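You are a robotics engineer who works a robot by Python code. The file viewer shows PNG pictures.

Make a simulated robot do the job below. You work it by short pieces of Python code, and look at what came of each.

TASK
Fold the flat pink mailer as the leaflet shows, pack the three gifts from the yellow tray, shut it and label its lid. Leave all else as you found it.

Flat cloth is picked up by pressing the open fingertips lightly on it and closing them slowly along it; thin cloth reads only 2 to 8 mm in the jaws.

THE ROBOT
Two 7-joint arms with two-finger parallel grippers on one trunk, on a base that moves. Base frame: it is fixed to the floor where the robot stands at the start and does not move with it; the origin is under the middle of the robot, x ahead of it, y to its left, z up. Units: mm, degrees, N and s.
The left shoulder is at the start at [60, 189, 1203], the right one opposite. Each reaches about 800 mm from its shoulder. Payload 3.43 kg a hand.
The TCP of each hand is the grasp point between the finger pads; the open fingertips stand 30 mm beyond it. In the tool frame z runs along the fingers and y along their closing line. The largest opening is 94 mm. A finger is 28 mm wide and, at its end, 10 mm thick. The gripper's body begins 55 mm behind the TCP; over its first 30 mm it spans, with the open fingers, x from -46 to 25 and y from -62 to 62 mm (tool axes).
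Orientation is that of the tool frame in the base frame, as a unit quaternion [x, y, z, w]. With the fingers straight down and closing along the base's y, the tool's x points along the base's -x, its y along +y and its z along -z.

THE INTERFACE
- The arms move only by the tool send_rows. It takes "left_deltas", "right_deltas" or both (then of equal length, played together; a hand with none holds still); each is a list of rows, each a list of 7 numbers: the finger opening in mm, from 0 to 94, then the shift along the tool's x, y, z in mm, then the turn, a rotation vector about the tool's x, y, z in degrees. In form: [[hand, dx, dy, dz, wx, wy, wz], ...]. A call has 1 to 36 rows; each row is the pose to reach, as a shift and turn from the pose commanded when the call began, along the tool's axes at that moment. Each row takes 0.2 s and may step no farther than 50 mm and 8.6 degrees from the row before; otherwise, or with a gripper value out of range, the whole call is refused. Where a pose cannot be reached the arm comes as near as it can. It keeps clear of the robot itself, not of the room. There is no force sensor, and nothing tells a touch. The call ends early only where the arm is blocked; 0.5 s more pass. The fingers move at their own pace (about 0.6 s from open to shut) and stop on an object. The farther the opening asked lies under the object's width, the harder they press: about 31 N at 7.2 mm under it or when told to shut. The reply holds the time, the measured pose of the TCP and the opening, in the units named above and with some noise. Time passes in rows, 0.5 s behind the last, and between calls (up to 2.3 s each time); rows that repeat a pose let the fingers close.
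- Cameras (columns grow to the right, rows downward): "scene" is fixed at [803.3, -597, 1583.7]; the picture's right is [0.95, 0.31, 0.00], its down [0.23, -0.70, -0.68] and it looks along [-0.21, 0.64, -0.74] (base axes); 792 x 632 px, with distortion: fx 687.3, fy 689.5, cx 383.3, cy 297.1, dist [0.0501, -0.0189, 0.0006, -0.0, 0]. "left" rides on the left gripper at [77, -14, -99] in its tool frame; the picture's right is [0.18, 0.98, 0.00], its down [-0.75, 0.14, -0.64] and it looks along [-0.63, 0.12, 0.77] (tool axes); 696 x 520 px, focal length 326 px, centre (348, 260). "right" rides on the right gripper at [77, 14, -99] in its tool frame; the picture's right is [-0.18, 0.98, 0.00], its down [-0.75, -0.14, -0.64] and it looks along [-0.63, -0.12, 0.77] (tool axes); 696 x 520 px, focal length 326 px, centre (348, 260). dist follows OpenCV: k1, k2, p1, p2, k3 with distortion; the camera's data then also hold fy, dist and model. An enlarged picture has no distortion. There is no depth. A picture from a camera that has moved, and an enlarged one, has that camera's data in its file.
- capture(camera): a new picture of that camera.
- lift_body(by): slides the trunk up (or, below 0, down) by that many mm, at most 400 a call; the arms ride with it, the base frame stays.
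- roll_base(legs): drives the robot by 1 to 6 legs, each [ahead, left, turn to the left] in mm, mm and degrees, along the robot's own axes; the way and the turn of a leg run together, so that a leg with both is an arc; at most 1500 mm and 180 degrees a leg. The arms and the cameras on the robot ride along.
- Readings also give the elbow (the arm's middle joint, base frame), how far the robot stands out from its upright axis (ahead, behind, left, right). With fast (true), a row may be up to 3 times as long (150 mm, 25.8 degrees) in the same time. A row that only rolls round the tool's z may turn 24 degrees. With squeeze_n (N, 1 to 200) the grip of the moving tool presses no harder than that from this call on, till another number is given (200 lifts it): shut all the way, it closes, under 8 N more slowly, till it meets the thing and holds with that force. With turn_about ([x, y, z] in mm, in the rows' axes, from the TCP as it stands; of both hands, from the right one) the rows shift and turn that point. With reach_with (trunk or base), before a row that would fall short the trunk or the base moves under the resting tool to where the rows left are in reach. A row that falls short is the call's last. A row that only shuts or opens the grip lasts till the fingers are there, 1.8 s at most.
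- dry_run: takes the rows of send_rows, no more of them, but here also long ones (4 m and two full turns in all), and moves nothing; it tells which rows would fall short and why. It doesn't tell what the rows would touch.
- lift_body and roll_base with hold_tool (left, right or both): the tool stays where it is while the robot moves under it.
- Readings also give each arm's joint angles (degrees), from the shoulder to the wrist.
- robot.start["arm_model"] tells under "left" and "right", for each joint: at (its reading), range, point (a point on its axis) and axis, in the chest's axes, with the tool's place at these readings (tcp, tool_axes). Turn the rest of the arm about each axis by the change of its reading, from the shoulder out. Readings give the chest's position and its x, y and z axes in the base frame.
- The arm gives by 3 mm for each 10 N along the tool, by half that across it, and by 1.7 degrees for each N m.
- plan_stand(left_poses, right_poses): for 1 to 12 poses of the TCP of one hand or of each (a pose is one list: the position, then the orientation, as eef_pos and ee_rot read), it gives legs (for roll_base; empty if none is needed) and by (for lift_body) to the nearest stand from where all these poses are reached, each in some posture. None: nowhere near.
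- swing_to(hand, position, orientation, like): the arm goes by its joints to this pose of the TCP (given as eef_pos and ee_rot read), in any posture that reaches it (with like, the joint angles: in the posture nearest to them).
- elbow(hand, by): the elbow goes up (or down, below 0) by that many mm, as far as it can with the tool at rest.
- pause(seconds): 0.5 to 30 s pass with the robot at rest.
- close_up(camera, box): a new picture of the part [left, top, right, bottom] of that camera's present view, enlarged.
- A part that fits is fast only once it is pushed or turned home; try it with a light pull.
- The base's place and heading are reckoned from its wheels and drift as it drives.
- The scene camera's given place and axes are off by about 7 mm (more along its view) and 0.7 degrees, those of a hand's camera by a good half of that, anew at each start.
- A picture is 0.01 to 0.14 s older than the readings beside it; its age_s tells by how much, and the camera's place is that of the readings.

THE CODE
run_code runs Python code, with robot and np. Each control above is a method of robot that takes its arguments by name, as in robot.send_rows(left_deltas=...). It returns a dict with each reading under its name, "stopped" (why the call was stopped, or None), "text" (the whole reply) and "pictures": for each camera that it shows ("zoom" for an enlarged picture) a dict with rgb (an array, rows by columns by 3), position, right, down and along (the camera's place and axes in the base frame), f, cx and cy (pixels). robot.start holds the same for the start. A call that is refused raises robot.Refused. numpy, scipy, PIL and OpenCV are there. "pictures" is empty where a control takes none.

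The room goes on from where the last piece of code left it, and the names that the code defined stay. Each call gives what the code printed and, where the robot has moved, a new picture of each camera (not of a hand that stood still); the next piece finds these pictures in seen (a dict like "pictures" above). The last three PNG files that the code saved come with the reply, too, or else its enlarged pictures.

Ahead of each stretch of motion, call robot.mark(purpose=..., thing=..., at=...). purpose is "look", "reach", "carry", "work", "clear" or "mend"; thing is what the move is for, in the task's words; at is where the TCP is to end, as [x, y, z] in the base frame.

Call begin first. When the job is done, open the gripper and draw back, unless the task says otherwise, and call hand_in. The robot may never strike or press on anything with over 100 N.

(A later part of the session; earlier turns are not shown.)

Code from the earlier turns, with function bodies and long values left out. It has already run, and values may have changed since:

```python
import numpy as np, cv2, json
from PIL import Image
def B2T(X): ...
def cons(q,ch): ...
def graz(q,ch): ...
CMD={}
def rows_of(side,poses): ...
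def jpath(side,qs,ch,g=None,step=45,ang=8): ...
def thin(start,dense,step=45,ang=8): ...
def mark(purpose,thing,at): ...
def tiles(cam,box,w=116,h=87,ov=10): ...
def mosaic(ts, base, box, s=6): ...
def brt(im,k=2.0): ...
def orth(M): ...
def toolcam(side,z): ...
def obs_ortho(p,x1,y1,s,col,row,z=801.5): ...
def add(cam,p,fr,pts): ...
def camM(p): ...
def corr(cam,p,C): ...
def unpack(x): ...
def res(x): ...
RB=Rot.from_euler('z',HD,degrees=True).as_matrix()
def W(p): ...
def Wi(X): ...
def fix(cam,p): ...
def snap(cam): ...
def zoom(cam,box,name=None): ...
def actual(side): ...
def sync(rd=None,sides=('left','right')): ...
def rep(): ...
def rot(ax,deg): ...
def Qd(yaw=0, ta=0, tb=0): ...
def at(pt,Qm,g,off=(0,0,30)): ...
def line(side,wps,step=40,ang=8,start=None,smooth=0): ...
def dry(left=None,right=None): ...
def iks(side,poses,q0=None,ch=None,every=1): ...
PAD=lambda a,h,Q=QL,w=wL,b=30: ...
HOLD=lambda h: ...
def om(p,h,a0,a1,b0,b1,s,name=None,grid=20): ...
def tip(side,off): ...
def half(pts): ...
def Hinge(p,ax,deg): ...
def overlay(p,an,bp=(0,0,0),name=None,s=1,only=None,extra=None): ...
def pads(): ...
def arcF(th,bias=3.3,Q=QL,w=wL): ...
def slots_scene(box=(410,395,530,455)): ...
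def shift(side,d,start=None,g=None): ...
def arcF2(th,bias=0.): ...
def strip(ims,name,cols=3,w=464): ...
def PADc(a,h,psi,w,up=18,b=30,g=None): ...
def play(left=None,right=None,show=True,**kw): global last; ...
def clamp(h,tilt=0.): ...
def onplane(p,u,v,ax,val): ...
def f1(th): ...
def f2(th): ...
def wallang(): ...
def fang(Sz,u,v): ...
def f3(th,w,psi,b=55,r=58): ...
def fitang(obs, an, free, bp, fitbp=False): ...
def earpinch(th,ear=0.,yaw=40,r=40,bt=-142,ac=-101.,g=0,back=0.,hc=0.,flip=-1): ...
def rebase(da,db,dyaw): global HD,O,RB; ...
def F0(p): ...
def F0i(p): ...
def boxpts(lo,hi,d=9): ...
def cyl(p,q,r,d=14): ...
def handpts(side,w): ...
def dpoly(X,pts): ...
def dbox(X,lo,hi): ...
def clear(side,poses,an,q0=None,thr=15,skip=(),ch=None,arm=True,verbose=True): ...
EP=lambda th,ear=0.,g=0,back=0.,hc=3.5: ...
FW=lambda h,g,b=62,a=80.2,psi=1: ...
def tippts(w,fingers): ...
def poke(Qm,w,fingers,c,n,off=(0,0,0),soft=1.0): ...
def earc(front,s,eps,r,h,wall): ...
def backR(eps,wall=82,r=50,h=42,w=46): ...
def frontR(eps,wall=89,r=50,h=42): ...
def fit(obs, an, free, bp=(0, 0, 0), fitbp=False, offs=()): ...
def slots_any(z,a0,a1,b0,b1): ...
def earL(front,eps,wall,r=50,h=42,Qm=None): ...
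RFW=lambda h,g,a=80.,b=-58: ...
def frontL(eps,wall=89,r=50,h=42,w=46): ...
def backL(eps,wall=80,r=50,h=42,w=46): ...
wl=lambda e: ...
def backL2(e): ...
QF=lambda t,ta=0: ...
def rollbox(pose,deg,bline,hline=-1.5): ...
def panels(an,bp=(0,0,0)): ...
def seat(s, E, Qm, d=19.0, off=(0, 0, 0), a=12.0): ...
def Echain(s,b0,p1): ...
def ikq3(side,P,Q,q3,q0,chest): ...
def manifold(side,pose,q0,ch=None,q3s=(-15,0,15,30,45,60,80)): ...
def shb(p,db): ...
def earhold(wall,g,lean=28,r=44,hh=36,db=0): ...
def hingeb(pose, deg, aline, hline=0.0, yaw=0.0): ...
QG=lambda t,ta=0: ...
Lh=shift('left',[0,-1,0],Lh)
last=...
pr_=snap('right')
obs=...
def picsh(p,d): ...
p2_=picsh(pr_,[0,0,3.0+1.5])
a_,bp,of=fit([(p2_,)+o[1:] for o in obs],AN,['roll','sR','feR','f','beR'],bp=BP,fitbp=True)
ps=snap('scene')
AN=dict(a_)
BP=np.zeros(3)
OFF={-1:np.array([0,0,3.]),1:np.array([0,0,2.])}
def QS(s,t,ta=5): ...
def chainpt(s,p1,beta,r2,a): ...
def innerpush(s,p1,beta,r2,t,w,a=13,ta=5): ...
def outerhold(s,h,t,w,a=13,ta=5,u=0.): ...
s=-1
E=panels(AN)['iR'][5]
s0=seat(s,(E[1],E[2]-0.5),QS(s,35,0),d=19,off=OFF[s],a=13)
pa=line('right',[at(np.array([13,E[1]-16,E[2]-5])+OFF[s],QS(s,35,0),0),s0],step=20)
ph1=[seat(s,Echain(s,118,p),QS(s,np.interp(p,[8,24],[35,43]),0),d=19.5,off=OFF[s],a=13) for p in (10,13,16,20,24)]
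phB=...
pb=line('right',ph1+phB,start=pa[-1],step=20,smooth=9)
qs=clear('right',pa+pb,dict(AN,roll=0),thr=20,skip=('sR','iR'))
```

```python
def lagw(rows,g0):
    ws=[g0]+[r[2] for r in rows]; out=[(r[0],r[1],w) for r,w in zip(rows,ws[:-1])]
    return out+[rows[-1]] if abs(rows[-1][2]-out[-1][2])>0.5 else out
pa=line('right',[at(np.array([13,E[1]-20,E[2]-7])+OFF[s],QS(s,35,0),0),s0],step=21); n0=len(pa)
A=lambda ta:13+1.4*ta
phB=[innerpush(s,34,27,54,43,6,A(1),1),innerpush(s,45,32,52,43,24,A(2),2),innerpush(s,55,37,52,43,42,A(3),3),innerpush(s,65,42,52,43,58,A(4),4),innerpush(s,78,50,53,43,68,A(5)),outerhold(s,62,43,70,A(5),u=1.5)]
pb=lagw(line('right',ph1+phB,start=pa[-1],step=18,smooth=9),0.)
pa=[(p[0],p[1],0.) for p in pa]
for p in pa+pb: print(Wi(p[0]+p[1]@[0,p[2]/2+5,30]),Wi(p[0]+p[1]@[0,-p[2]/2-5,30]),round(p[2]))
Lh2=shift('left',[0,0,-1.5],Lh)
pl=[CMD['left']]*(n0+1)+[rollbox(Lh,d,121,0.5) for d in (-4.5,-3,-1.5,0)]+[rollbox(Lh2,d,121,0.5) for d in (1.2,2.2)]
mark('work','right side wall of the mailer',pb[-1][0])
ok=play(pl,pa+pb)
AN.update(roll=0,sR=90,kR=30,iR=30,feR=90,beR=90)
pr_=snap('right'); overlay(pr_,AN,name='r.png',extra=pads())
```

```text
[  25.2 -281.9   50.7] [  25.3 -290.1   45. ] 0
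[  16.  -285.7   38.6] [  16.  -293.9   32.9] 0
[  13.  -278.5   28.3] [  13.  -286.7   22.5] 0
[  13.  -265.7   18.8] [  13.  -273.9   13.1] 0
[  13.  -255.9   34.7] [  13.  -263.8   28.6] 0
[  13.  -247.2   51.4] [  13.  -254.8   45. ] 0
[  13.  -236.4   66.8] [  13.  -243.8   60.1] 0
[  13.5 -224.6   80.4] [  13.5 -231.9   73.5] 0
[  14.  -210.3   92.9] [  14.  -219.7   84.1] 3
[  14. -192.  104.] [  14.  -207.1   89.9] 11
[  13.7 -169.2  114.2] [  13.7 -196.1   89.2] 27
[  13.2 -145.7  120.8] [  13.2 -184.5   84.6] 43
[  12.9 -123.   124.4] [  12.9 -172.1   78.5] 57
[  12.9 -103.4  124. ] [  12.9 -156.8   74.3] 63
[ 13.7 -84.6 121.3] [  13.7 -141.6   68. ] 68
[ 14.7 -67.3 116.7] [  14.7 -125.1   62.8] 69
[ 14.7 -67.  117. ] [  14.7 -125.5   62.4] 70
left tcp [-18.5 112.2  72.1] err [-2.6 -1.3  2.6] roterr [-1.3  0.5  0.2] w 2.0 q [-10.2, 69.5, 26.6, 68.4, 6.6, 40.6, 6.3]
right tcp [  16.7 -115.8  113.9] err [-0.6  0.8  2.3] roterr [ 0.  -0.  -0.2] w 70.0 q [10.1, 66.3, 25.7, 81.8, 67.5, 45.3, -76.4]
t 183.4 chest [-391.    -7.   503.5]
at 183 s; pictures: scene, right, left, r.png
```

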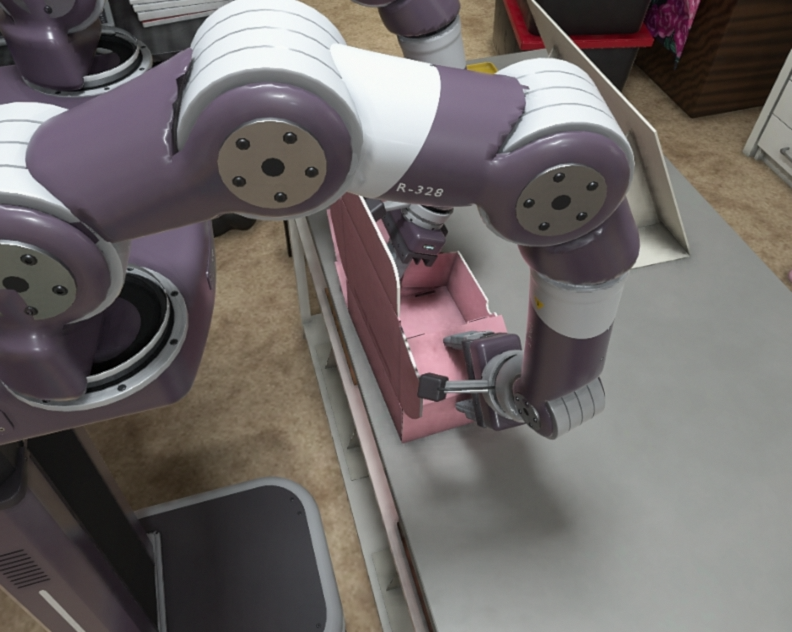

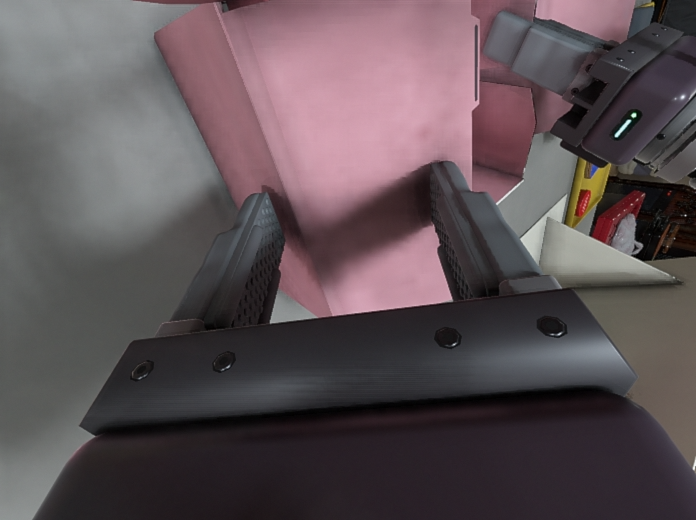

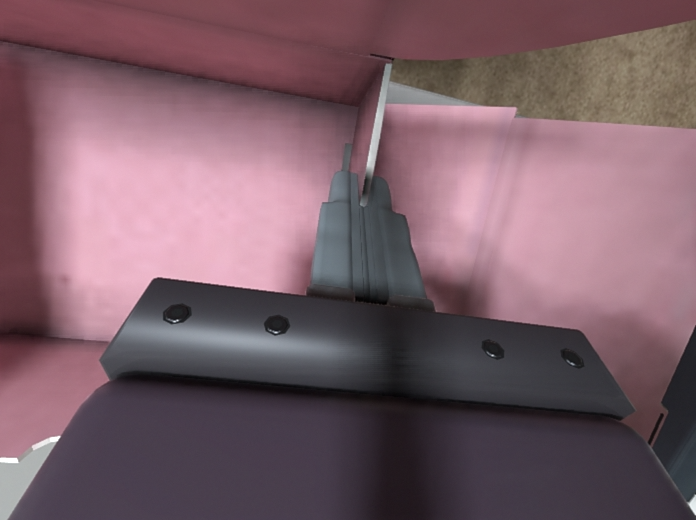

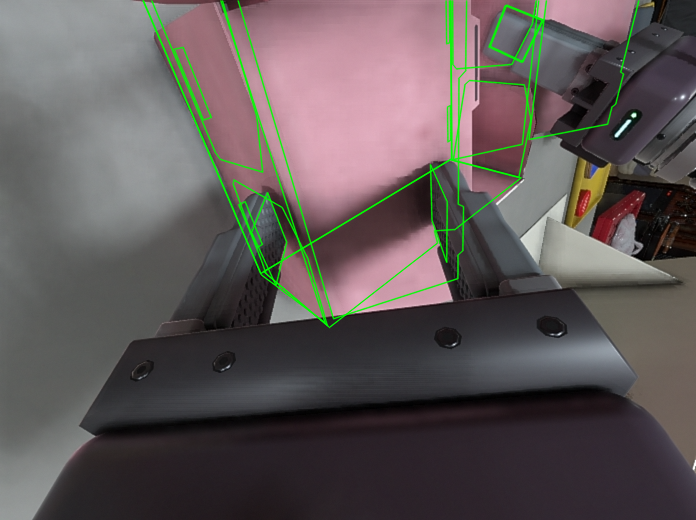

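```python
z=zoom('right',[130,0,560,322],'z.png'); ps=snap('scene'); pl_=snap('left')
zs=zoom('scene',[330,240,560,450],'zs.png')
p2_=picsh(pr_,[0,0,3.0]); l2_=picsh(pl_,[0,0,2.0])
obs=[(p2_,'sR',3,155,35),(p2_,'iR',6,473,110),(p2_,'iR',9,473,15),(p2_,'feL',5,523,178),(p2_,'feL',3,532,87),(p2_,'sR',2,214,3),(ps,'sR',3,404,440),(ps,'f',1,458,252),(l2_,'base',3,357,105),(l2_,'sL',2,516,108)]
a_,bp,of=fit(obs,AN,['sR','kR','f','feL','sL'],bp=BP,fitbp=True)
overlay(pr_,a_,bp=bp,name='r.png',extra=pads(),s=2)
```

```text
{'f': 80.5, 'feR': 90, 'feL': 83.8, 'b': 90, 'beR': 90, 'beL': 90, 'lid': -4, 'roll': 0, 'sL': 39.3, 'sR': 91.7, 'kL': 11.1, 'iL': 0, 'kR': 23.6, 'iR': 30} bp [8.  0.1 4. ] offs [] 
  res [-3.8  1.7 -0.1  1.1 -0.4  1.5  0.9  0.5  0.4  0.8  0.9 -0.6 -2.3  4.8 -2.1 -2.   5.   1.9  0.8 -0.4]
at 183 s; pictures: z.png, zs.png, r.png
```

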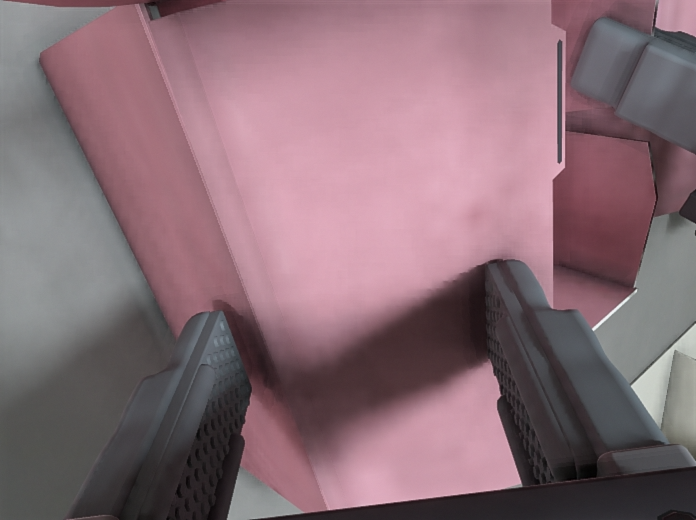

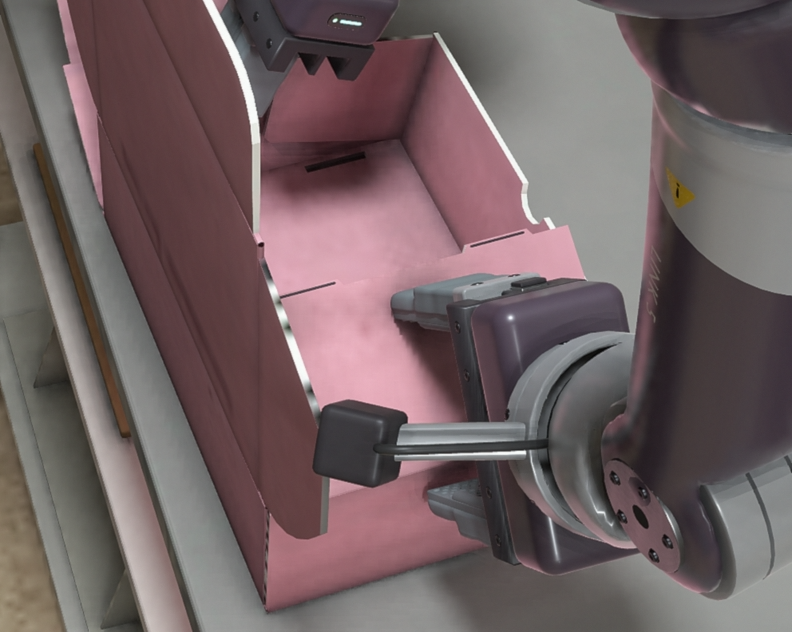

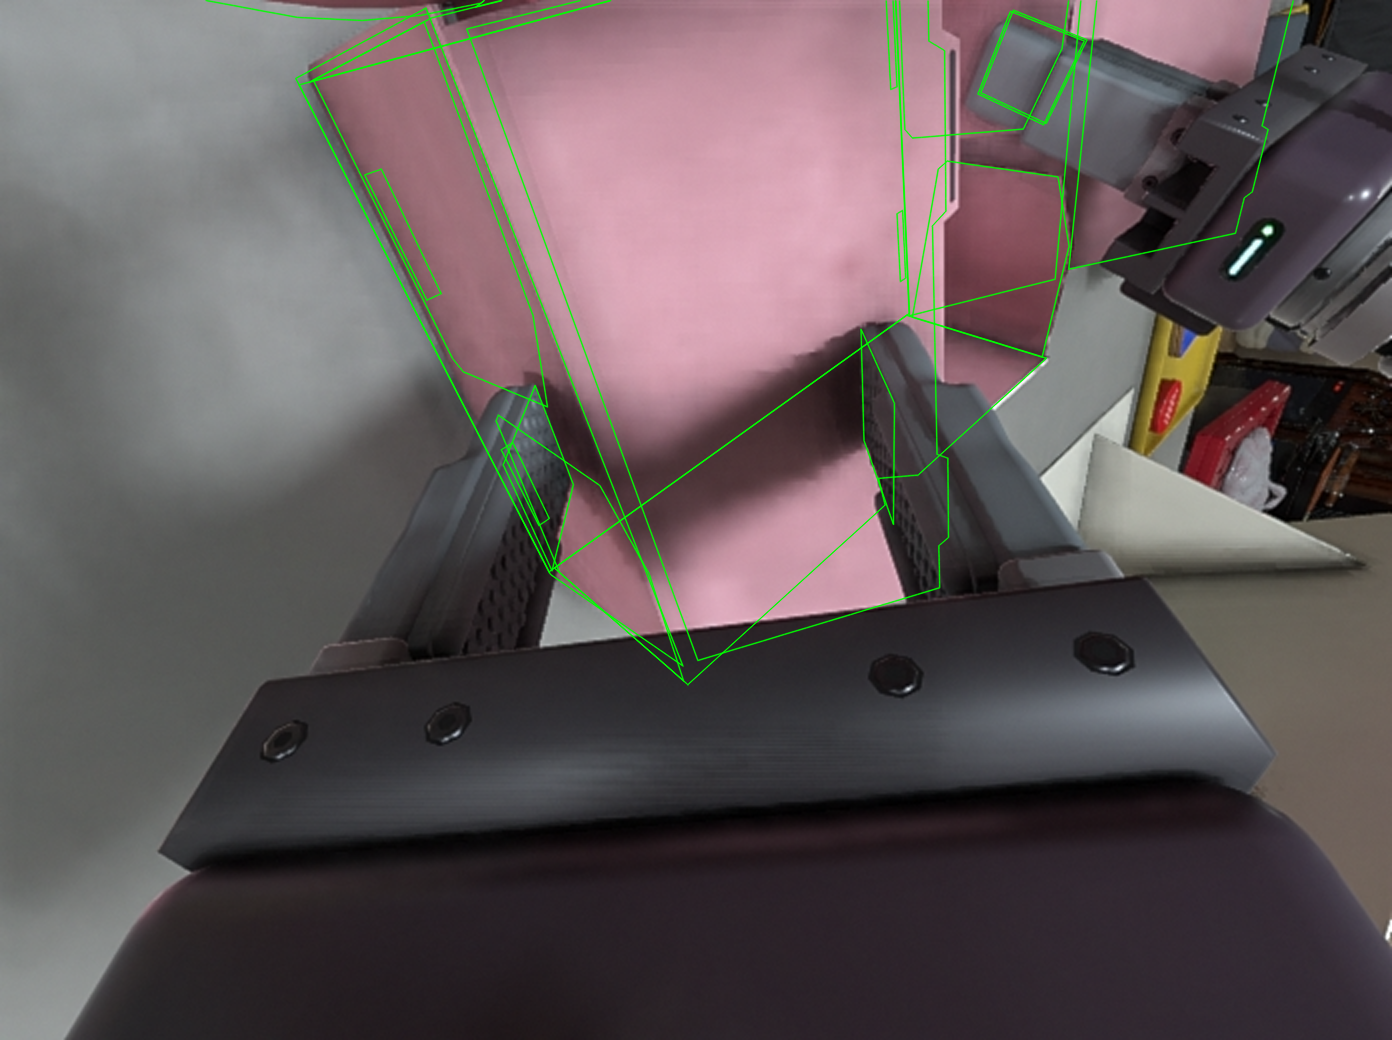

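```python
AN=dict(a_,sR=90); rebase(*bp)
print(Wi(CMD['right'][0]+CMD['right'][1]@[0,-35,30]))
def rollp(s,t,w,ta,h,a,u=0.):
    Qm=QS(s,t,ta); d=13.7*np.sin(np.radians(ta))*np.sin(np.radians(t))
    return at(np.array([a,s*(119.5+u+d),h])+OFF[s],Qm,w,off=(0,s*w/2,30))
tab=[(38,68,10,62,0),(31,64,13,62,0),(24,59,14,61,0),(18,53,14,58,0),(13,46,14,51,0),(9,39,14,42,0),(5,32,14,32,0.5),(2,25,14,24,1.5)]
pc=line('right',[rollp(-1,t,w,ta,h,-1,u-1) for t,w,ta,h,u in tab],step=12,ang=5)
pc=lagw(pc,70.)
qs=clear('right',pc,AN,thr=20,skip=('sR','iR','feR','beR'))
for p,q in zip(pc,qs): print(Wi(p[0]+p[1]@[0,p[2]/2,30]),Wi(p[0]+p[1]@[0,-p[2]/2,30]),round(p[2]),q)
Lb=CMD['left']; Lb=rollbox(Lb,-1.0,116,0.5)
mark('work','right inner wall of the mailer',pc[-1][0])
ok=play([Lb],pc); print(last['text'])
AN.update(kR=82,iR=82)
pr_=snap('right'); overlay(picsh(pr_,[0,0,3]),AN,name='r.png'); zs=zoom('scene',[330,240,560,450],'zs.png')
```

```text
[  -1.7 -122.1   65.8]
right 11 rows; near: {('cam', 'dR'): (-0.6, 0), ('cam', 'lid'): (14.9, 9)} ('q end', array([-11.1,  76.5,  12.4,  77.5,   8.3,  27.5,  -0.2]), 'max dq', array([2.4, 2.3, 2.4, 1.7, 7.2, 3.4, 9. ]))
[  0.4 -68.2 110.4] [  -1.4 -121.4   65. ] 70 [  8.1  68.3  22.5  79.9  60.   45.  -68.8]
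[ -1.  -65.9 107. ] [  -1.  -120.4   64.7] 69 [  6.   69.6  20.1  78.7  53.4  45.1 -62.3]
[ -1.  -64.5 101.7] [  -1.  -121.2   64.3] 68 [  3.6  69.4  18.8  79.1  48.9  42.6 -55.7]
[ -1.  -64.1  95.5] [  -1.  -121.4   64. ] 65 [  1.2  69.2  17.6  79.7  44.5  40.  -49. ]
[ -1.  -64.4  88.8] [  -1.  -121.4   63.3] 62 [ -1.2  69.1  16.7  80.5  40.   37.  -42.1]
[ -1.  -66.2  80.2] [  -1.  -121.9   60.8] 59 [ -3.6  69.1  16.   81.3  35.4  33.6 -35.1]
[ -1.  -69.9  68.6] [  -1.  -122.4   55.2] 54 [ -5.9  70.1  15.   81.3  29.4  30.8 -26.8]
[ -1.  -75.5  54.7] [  -1.  -122.7   46.4] 48 [ -7.9  72.   14.   80.5  22.7  28.8 -17.9]
[ -1.  -82.4  40.8] [  -1.  -122.8   36.7] 41 [-9.7 74.2 13.1 79.2 15.5 27.8 -8.9]
[ -1.  -90.9  28. ] [  -1.  -124.3   26.9] 33 [-11.1  76.5  12.4  77.5   8.3  27.5  -0.2]
[ -1.  -95.1  27.9] [  -1.  -120.1   27. ] 25 [-11.1  76.5  12.4  77.5   8.3  27.5  -0.2]
left tcp [-17.2 113.8  72.4] err [-1.3 -2.1  2.8] roterr [-0.5  0.2  0.3] w 2.0 q [-10.0, 69.0, 27.0, 68.9, 6.9, 39.8, 5.9]
right tcp [   5.7 -108.2   57.4] err [-0.5  0.5  0.9] roterr [ 0.2 -0.1  0.1] w 27.2 q [-11.2, 76.1, 12.4, 78.9, 9.1, 26.4, -1.0]
t 186.4 chest [-396.    20.5  504.2]
time: 186.4
left_eef_pos: [592.5, 84.3, 870.9]
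left_ee_rot: [-0.313, 0.925, -0.063, -0.206]
left_width: 2.0
left_joint angles: [-10.0, 69.0, 27.0, 68.9, 6.9, 39.8, 5.9]
left_elbow: [567.2, 87.3, 1310.0]
right_eef_pos: [749.0, -76.0, 855.3]
right_ee_rot: [-0.33, 0.936, -0.022, -0.122]
right_width: 27.2
right_joint angles: [-11.2, 76.1, 12.4, 78.9, 9.1, 26.4, -1.0]
right_elbow: [727.3, -120.5, 1313.5]
left joints allow a turn about the tool's z of: [170.0, -160.0]
right joints allow a turn about the tool's z of: [170.0, -170.0]
trunk travel left (down, up): [-877.0, 113.0]
robot x, y, heading: [352.5, -229.9, 35.3]
stands out: [512.0, 251.0, 265.0, 266.0]
chest position: [354.3, -225.4, 1303.9]
chest axes: [[0.8163, 0.5776, -0.0021], [-0.5776, 0.8163, -0.0002], [0.0016, 0.0013, 1.0]]
at 186 s; pictures: scene, right, r.png, zs.png
```

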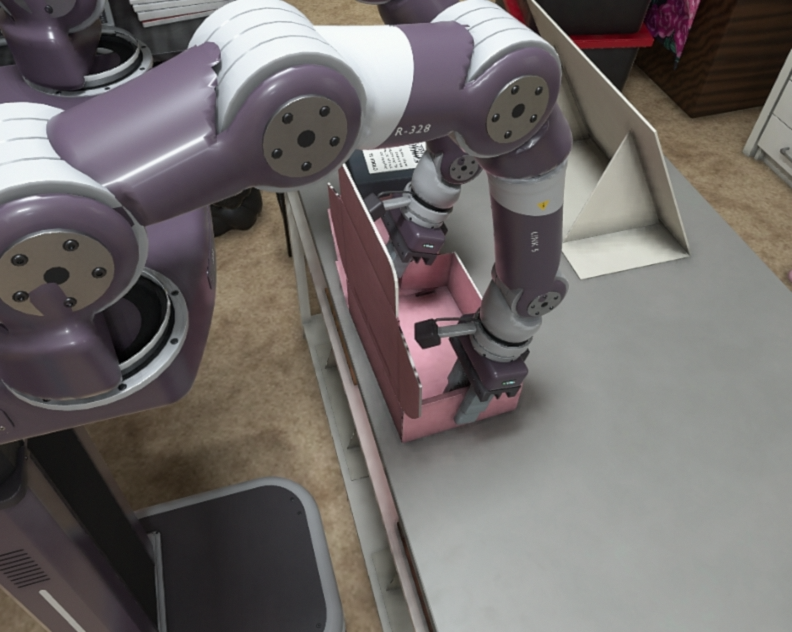

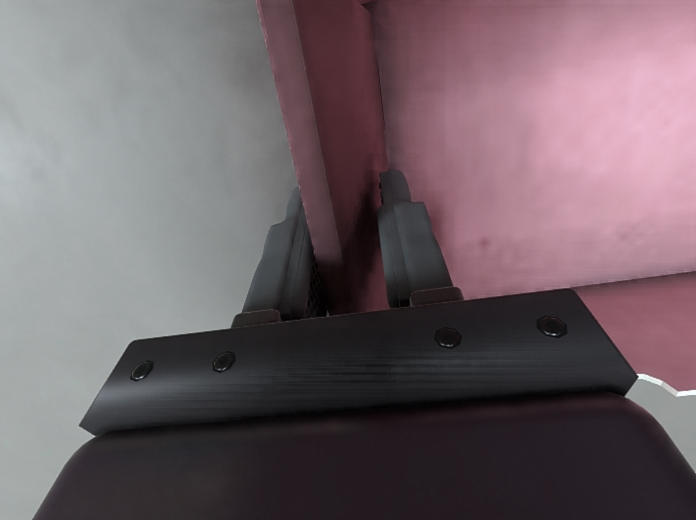

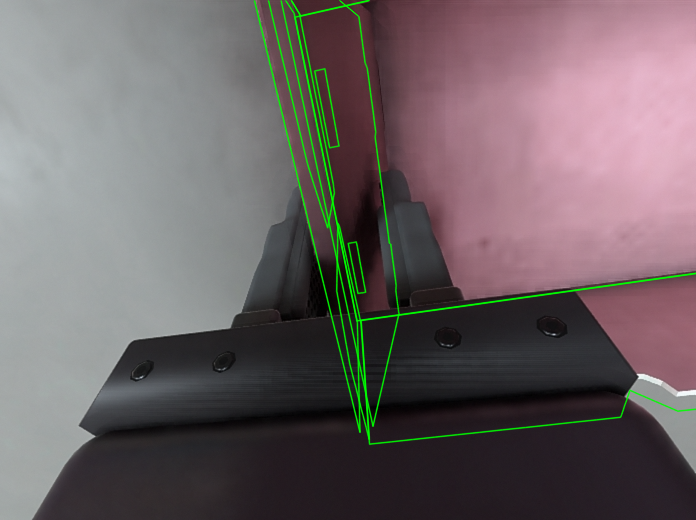

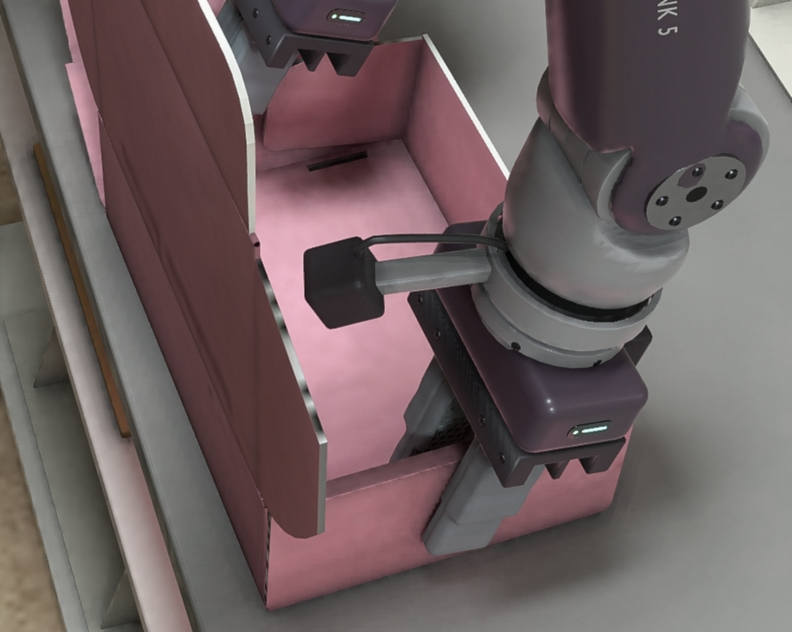

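```python
def wallp(s,h,g,a=-1,bc=115.,ta=14,t=0): return at(np.array([a,s*bc,h])+OFF[s],QS(s,t,ta),g)
pd=[wallp(-1,21,25,bc=111.5,t=1),wallp(-1,18,18,bc=114),wallp(-1,17,10,bc=115),wallp(-1,17,0,bc=115)]
mark('work','right inner wall of the mailer',pd[-1][0])
ok=play(None,pd); print([l for l in last['text'].split('\n') if 'click' in l.lower() or 'sound' in l.lower() or 'hear' in l.lower()], list(last.keys()))
AN.update(kR=90,iR=90,f=88)
pr_=snap('right'); overlay(picsh(pr_,[0,0,3]),AN,name='r.png'); z=zoom('right',[230,0,470,180],'z.png')
```

```text
left tcp [-16.4 114.6  73. ] err [-0.5 -1.3  3.5] roterr [-0.6 -0.2  0.7] w 2.0 q [-10.0, 69.1, 26.8, 68.7, 7.1, 39.7, 6.2]
right tcp [   5.5 -111.2   57.8] err [-0.8  3.8  8.7] roterr [ 2.2 -0.   0.2] w 23.4 q [-10.6, 76.6, 12.2, 78.3, 8.7, 26.9, -1.4]
t 187.3 chest [-398.7   21.9  504.2]
[] ['stopped', 'text', 'time', 'left_eef_pos', 'left_ee_rot', 'left_width', 'left_joint angles', 'left_elbow', 'right_eef_pos', 'right_ee_rot', 'right_width', 'right_joint angles', 'right_elbow', "right joints allow a turn about the tool's z of", 'trunk travel left (down, up)', 'robot x, y, heading', 'stands out', 'chest position', 'chest axes', 'pictures']
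at 187 s; pictures: scene, right, r.png, z.png
```

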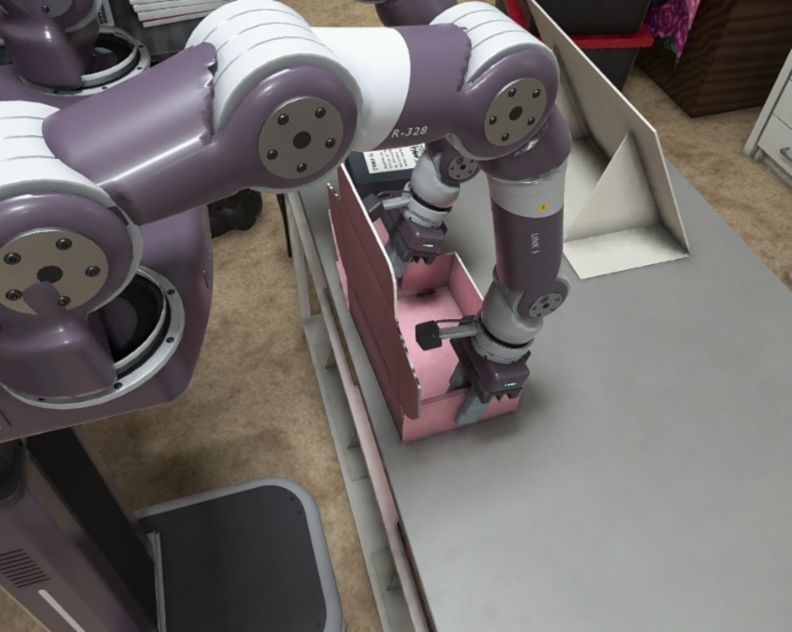

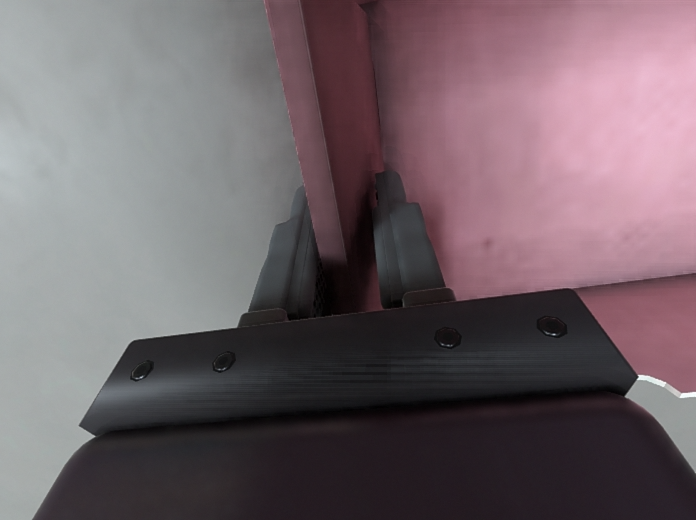

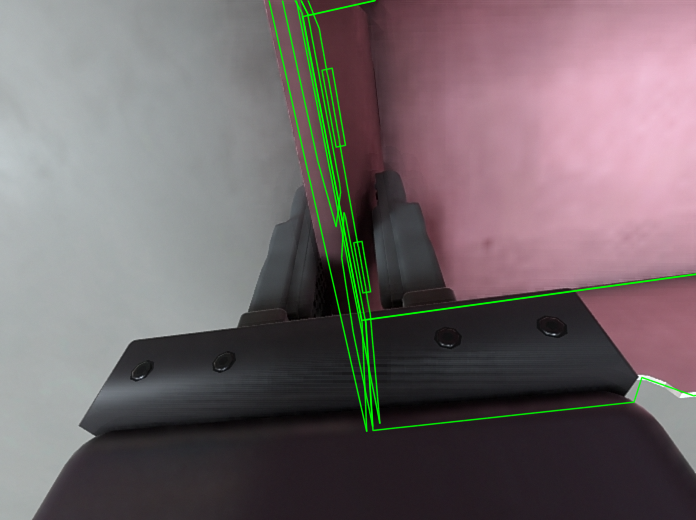

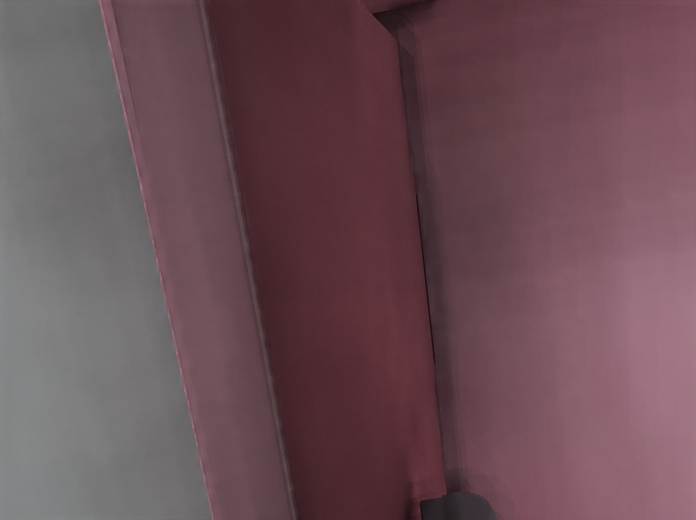

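```python
pd=[wallp(-1,24,0,bc=114),wallp(-1,28,0,bc=114.5),wallp(-1,28,0,bc=114.5)]
mark('work','right inner wall of the mailer',pd[-1][0])
ok=play(None,pd); print(last['text'][-300:])
pr_=snap('right'); overlay(picsh(pr_,[0,0,3]),AN,name='r.png'); z=zoom('right',[230,0,470,180],'z.png')
```

```text
left tcp [-16.8 114.7  73.5] err [-0.9 -1.1  3.9] roterr [-0.7  0.   0.3] w 2.0 q [-9.9, 68.8, 27.0, 69.1, 7.2, 39.6, 5.5]
right tcp [   5.2 -112.8   61.5] err [-1.   1.7  1.4] roterr [ 0.4 -0.1 -0.1] w 14.1 q [-11.2, 75.1, 12.6, 79.8, 5.4, 26.1, 3.0]
t 188.6 chest [-395.    20.6  503.5]
rn about the tool's z of: [170.0, -170.0]
trunk travel left (down, up): [-877.0, 113.0]
robot x, y, heading: [352.5, -230.0, 35.3]
stands out: [512.0, 251.0, 265.0, 266.0]
chest position: [355.0, -224.7, 1303.2]
chest axes: [[0.8163, 0.5776, -0.0024], [-0.5776, 0.8163, 0.0001], [0.002, 0.0013, 1.0]]
at 189 s; pictures: scene, right, r.png, z.png
```

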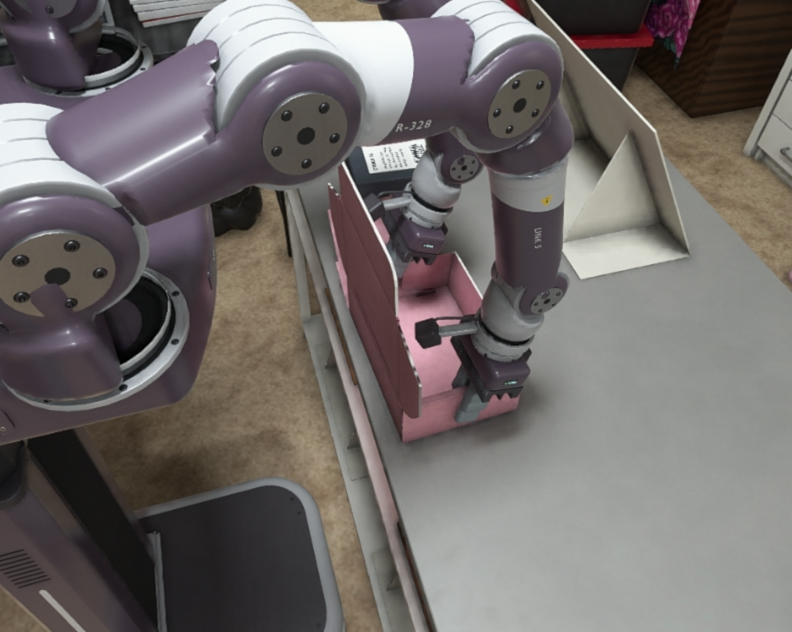

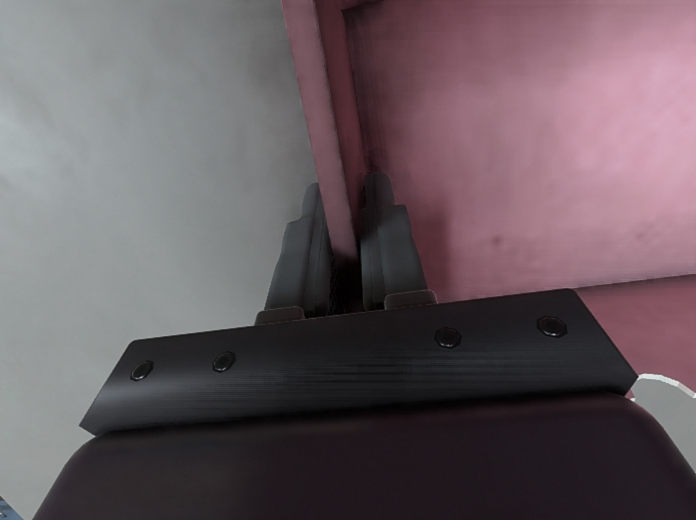

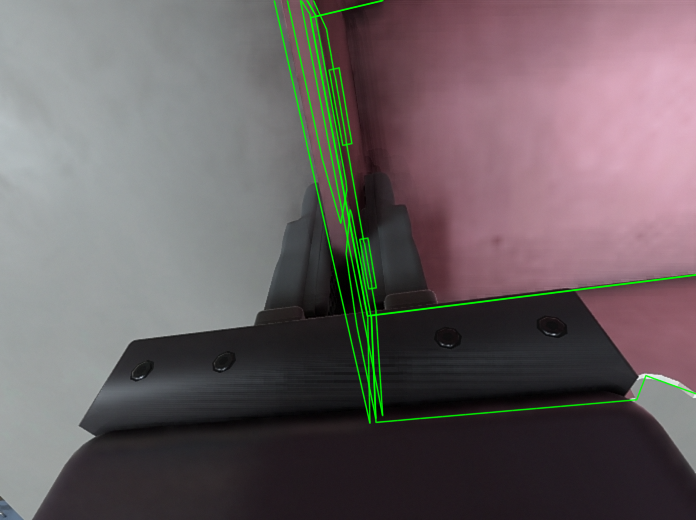

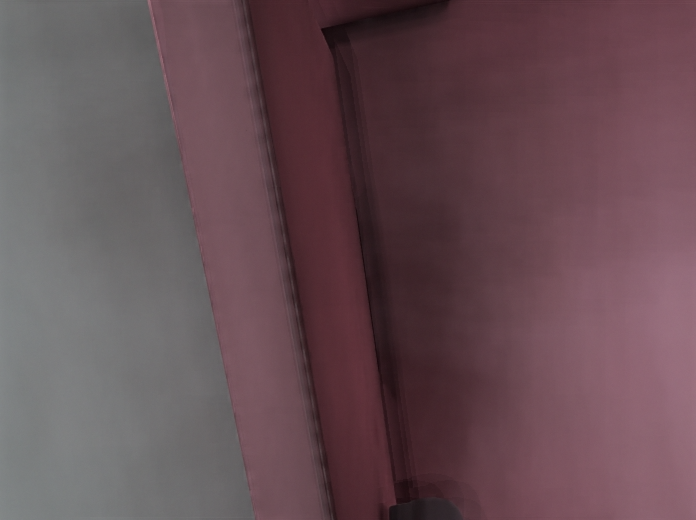

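```python
print(last['text'])
def bright(p,name,gain=2.5,gam=0.7):
    x=p['rgb'].astype(float)/255; x=np.clip(x*gain,0,1)**gam; Image.fromarray((x*255).astype(np.uint8)).save(name)
z=zoom('right',[300,40,420,130]); bright(z,'z.png',2.0)
z2=zoom('left',[0,20,240,360]); bright(z2,'z2.png',1.2)
```

```text
time: 188.6
left_eef_pos: [592.8, 84.0, 871.0]
left_ee_rot: [-0.313, 0.925, -0.065, -0.204]
left_width: 2.0
left_joint angles: [-9.9, 68.8, 27.0, 69.1, 7.2, 39.6, 5.5]
left_elbow: [567.8, 89.9, 1311.5]
right_eef_pos: [753.1, -81.5, 859.9]
right_ee_rot: [-0.327, 0.937, -0.036, -0.116]
right_width: 14.1
right_joint angles: [-11.2, 75.1, 12.6, 79.8, 5.4, 26.1, 3.0]
right_elbow: [729.3, -119.4, 1317.8]
right joints allow a turn about the tool's z of: [170.0, -170.0]
trunk travel left (down, up): [-877.0, 113.0]
robot x, y, heading: [352.5, -230.0, 35.3]
stands out: [512.0, 251.0, 265.0, 266.0]
chest position: [355.0, -224.7, 1303.2]
chest axes: [[0.8163, 0.5776, -0.0024], [-0.5776, 0.8163, 0.0001], [0.002, 0.0013, 1.0]]
at 189 s; pictures: z.png, z2.png
```

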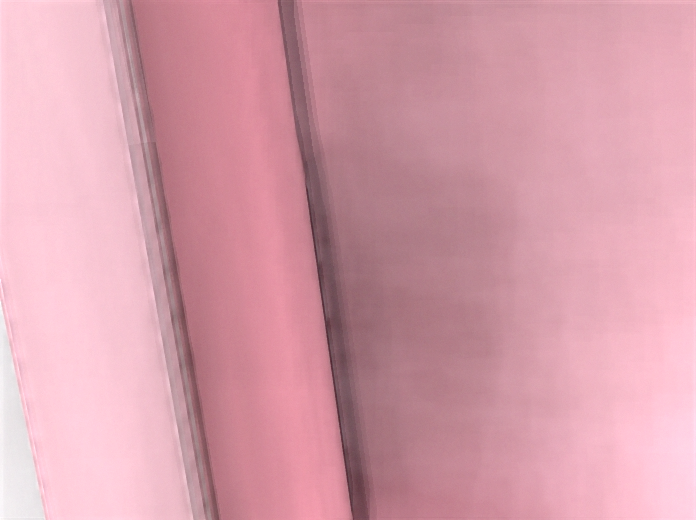

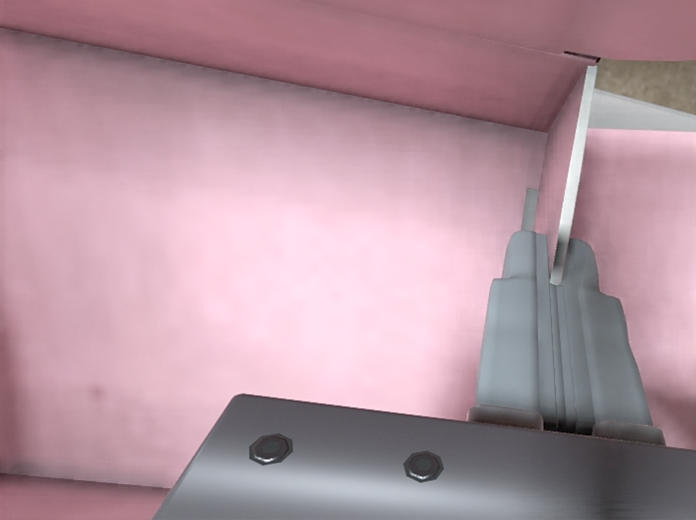

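```python
def edges_row(p,row,x0,x1,half=6):
    g=p['rgb'][row-half:row+half+1,x0:x1].astype(float)
    return g.mean(0)
z=zoom('right',[230,0,470,180]); bright(z,'z.png',1.8)
zz=picsh(z,[0,0,3])
for row in (60,160,260,360,460):
    g=cv2.GaussianBlur(z['rgb'].astype(float),(0,0),1.0)[row].sum(1); d=np.gradient(g)
    idx=[i for i in range(5,600) if abs(d[i])>4 and abs(d[i])>=abs(d[i-3:i+4]).max()]
    print(row,[(i,round(d[i])) for i in idx])
    print('   top',[np.round(onplane(zz,i,row,'h',77.4)[:2],1).tolist() for i in idx]); print('   foot',[np.round(onplane(zz,i,row,'h',2.5)[:2],1).tolist() for i in idx])
```

```text
60 [(163, -28), (248, -14), (255, -24), (333, -21), (343, 7), (352, 6), (357, 5)]
   top [[-63.4, -116.0], [-62.1, -109.1], [-62.0, -108.5], [-60.8, -102.2], [-60.7, -101.4], [-60.5, -100.7], [-60.4, -100.3]]
   foot [[-79.2, -128.2], [-76.9, -115.8], [-76.7, -114.8], [-74.5, -103.5], [-74.2, -102.0], [-74.0, -100.7], [-73.9, -100.0]]
160 [(183, 11), (262, -9), (267, -19), (272, -18), (345, -9), (351, 8), (362, 7), (366, 6), (371, 5)]
   top [[-56.3, -116.1], [-55.1, -109.5], [-55.0, -109.0], [-54.9, -108.6], [-53.8, -102.5], [-53.7, -102.0], [-53.5, -101.1], [-53.5, -100.8], [-53.4, -100.3]]
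   foot [[-66.5, -128.5], [-64.2, -116.5], [-64.1, -115.7], [-63.9, -115.0], [-61.9, -104.0], [-61.7, -103.1], [-61.4, -101.4], [-61.3, -100.8], [-61.2, -100.1]]
260 [(201, -8), (205, 5), (275, -7), (285, -15), (289, -25), (294, 13), (362, -25), (370, -4), (382, 5)]
   top [[-48.7, -116.5], [-48.6, -116.1], [-47.5, -110.0], [-47.3, -109.1], [-47.3, -108.7], [-47.2, -108.3], [-46.1, -102.4], [-46.0, -101.7], [-45.8, -100.6]]
   foot [[-52.7, -129.1], [-52.6, -128.4], [-50.6, -117.4], [-50.3, -115.8], [-50.2, -115.2], [-50.0, -114.4], [-48.1, -103.7], [-47.8, -102.5], [-47.5, -100.6]]
360 [(222, -8), (292, -6), (301, -11), (307, -25), (376, -33), (396, 6), (400, 6)]
   top [[-40.4, -116.6], [-39.2, -110.1], [-39.1, -109.3], [-39.0, -108.8], [-37.8, -102.5], [-37.5, -100.7], [-37.4, -100.3]]
   foot [[-37.7, -129.2], [-35.7, -117.7], [-35.4, -116.2], [-35.2, -115.3], [-33.2, -104.0], [-32.6, -100.7], [-32.5, -100.1]]
460 [(242, -12), (310, -8), (314, -12), (319, -16), (323, -17), (390, -21), (399, -4), (404, 6), (409, 7), (414, 5)]
   top [[-31.3, -116.8], [-30.1, -110.2], [-30.1, -109.9], [-30.0, -109.4], [-29.9, -109.0], [-28.8, -102.6], [-28.6, -101.8], [-28.6, -101.3], [-28.5, -100.8], [-28.4, -100.4]]
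   foot [[-21.4, -129.6], [-19.3, -117.9], [-19.2, -117.2], [-19.1, -116.4], [-19.0, -115.7], [-16.9, -104.2], [-16.7, -102.7], [-16.5, -101.8], [-16.4, -101.0], [-16.2, -100.1]]
at 189 s; pictures: z.png
```

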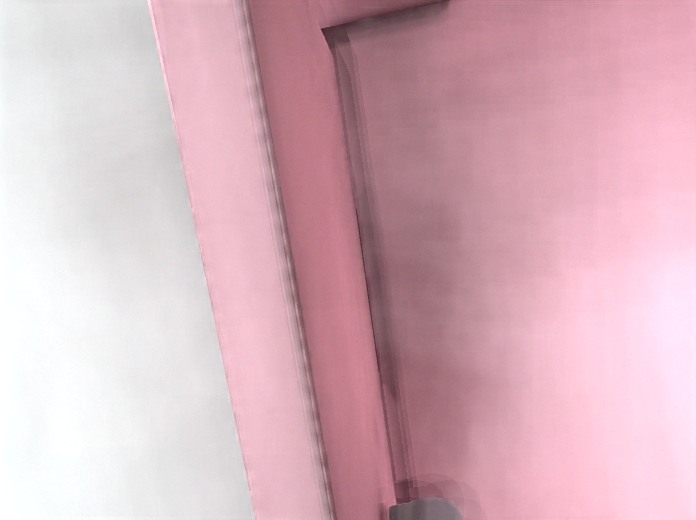

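```python
R0=wallp(-1,27.5,0,bc=114.0)
pd=[rollbox(R0,d,-114,62) for d in (-3,-6,-8,-8)]
mark('work','right inner wall of the mailer',pd[-1][0])
ok=play(None,pd); print(last['text'][:120],'...',last['text'][-120:])
def footR():
    z=zoom('right',[230,0,470,180]); bright(z,'z.png',1.8); zz=picsh(z,[0,0,3])
    for row in (160,360):
        g=cv2.GaussianBlur(z['rgb'].astype(float),(0,0),1.0)[row].sum(1); d=np.gradient(g)
        idx=[i for i in range(5,650) if abs(d[i])>6 and abs(d[i])>=abs(d[i-3:i+4]).max()]
        print(row,[(i,round(d[i]),round(onplane(zz,i,row,'h',77.4)[1],1),round(onplane(zz,i,row,'h',2.5)[1],1)) for i in idx])
footR()
```

```text
left tcp [-17.9 114.9  71.7] err [-2.  -1.   2.2] roterr [-0.8  0.2  0. ] w 2.0 q [-9.9, 68.9, 27.0, 69.0, 7.1, 39.6, 5.3]
right tcp [   5.3 -113.9   63. ] err [-1.   0.4  3.4] roterr [ 2.   0.2 -0.2] w 14.6 q [-14.1, 76.3, 11.7, 78.1, -6.1, 29.1, 17.6]
t 189.7 chest [-396.4   20.2  504.6]
time: 189.7
left_eef_pos: [592.1, 84.1, 871.1]
left_ee_rot: [-0.311, 0.926, -0.065, -0.205]
left_width: 2.0
left_joint a ... ition: [354.1, -225.9, 1304.3]
chest axes: [[0.8163, 0.5776, -0.0017], [-0.5776, 0.8163, 0.0001], [0.0014, 0.0009, 1.0]]
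160 [(169, -15, np.float64(-116.9), np.float64(-139.0)), (251, -8, np.float64(-109.7), np.float64(-126.1)), (256, -10, np.float64(-109.3), np.float64(-125.3)), (261, -27, np.float64(-108.8), np.float64(-124.5)), (354, -19, np.float64(-100.9), np.float64(-110.2)), (374, 7, np.float64(-99.2), np.float64(-107.1))]
360 [(212, -15, np.float64(-117.1), np.float64(-139.3)), (284, -7, np.float64(-110.2), np.float64(-127.0)), (291, -16, np.float64(-109.5), np.float64(-125.8)), (298, -25, np.float64(-108.9), np.float64(-124.6)), (384, -27, np.float64(-100.9), np.float64(-110.2)), (454, 6, np.float64(-94.5), np.float64(-98.8))]
at 190 s; pictures: scene, right, z.png
```

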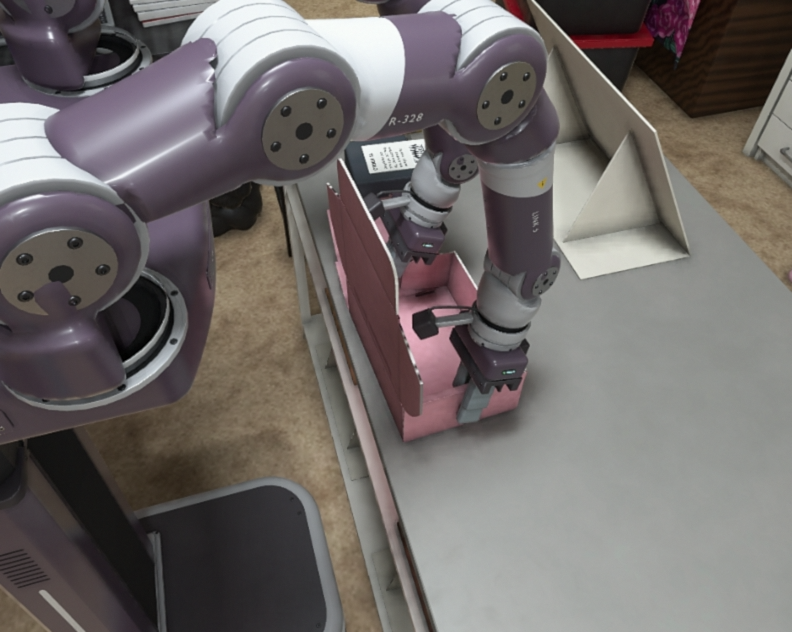

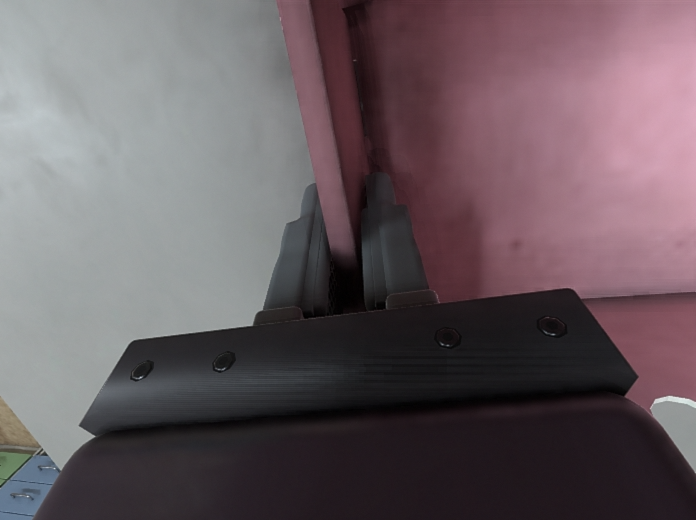

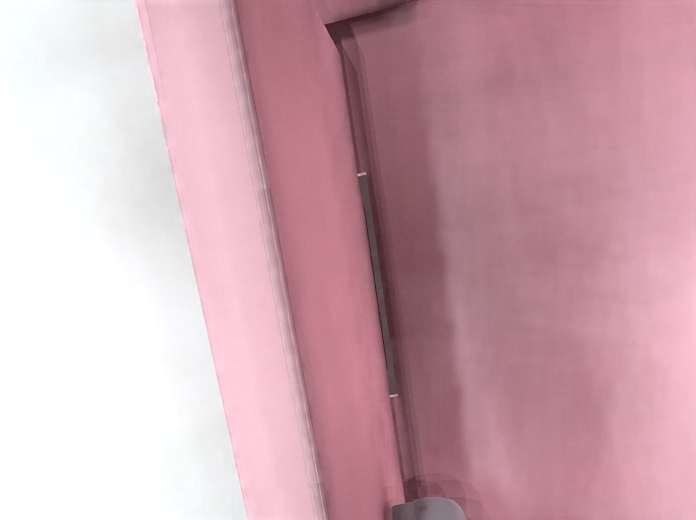

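```python
p8=CMD['right']
pd=[shift('right',[0,0,-2.5],p8)]*2
mark('work','right inner wall of the mailer',pd[-1][0])
ok=play(None,pd); print([l for l in last['text'].split('\n') if ':' not in l or 'click' in l])
if ok:
    pe=[rollbox(wallp(-1,28,14,bc=113.5),-4,-114,62),wallp(-1,29,24,bc=112.5)]
    ok=play(None,pe); print([l for l in last['text'].split('\n') if ':' not in l or 'click' in l])
footR()
```

```text
left tcp [-16.5 114.7  73.2] err [-0.6 -1.2  3.6] roterr [-0.5  0.2 -0. ] w 1.9 q [-10.0, 69.0, 27.0, 69.0, 6.7, 39.7, 5.8]
right tcp [   6.6 -113.2   60.2] err [0.3 1.1 3.1] roterr [ 2.3  0.2 -0.3] w 14.7 q [-14.1, 76.5, 11.8, 78.0, -5.8, 28.9, 17.2]
t 190.4 chest [-396.7   19.2  504.8]
[]
left tcp [-17.9 115.5  72.2] err [-2.  -0.4  2.7] roterr [-0.4  0.3  0.2] w 1.9 q [-10.1, 69.1, 26.9, 68.8, 6.7, 40.0, 6.0]
right tcp [   6.  -111.    62.8] err [-0.3  1.5  1.7] roterr [-0.2 -0.1  0.4] w 24.1 q [-11.8, 75.2, 12.5, 79.5, 3.8, 26.6, 4.7]
t 191.2 chest [-394.7   20.3  504.2]
[]
160 [(161, -8, np.float64(-116.8), np.float64(-131.6)), (244, -9, np.float64(-109.7), np.float64(-118.8)), (249, -10, np.float64(-109.2), np.float64(-118.1)), (254, -14, np.float64(-108.8), np.float64(-117.3)), (319, -13, np.float64(-103.3), np.float64(-107.4))]
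360 [(202, -12, np.float64(-117.1), np.float64(-132.1)), (275, -6, np.float64(-110.3), np.float64(-119.9)), (283, -14, np.float64(-109.5), np.float64(-118.6)), (288, -17, np.float64(-109.1), np.float64(-117.7)), (350, -26, np.float64(-103.3), np.float64(-107.5))]
at 191 s; pictures: scene, right, z.png
```

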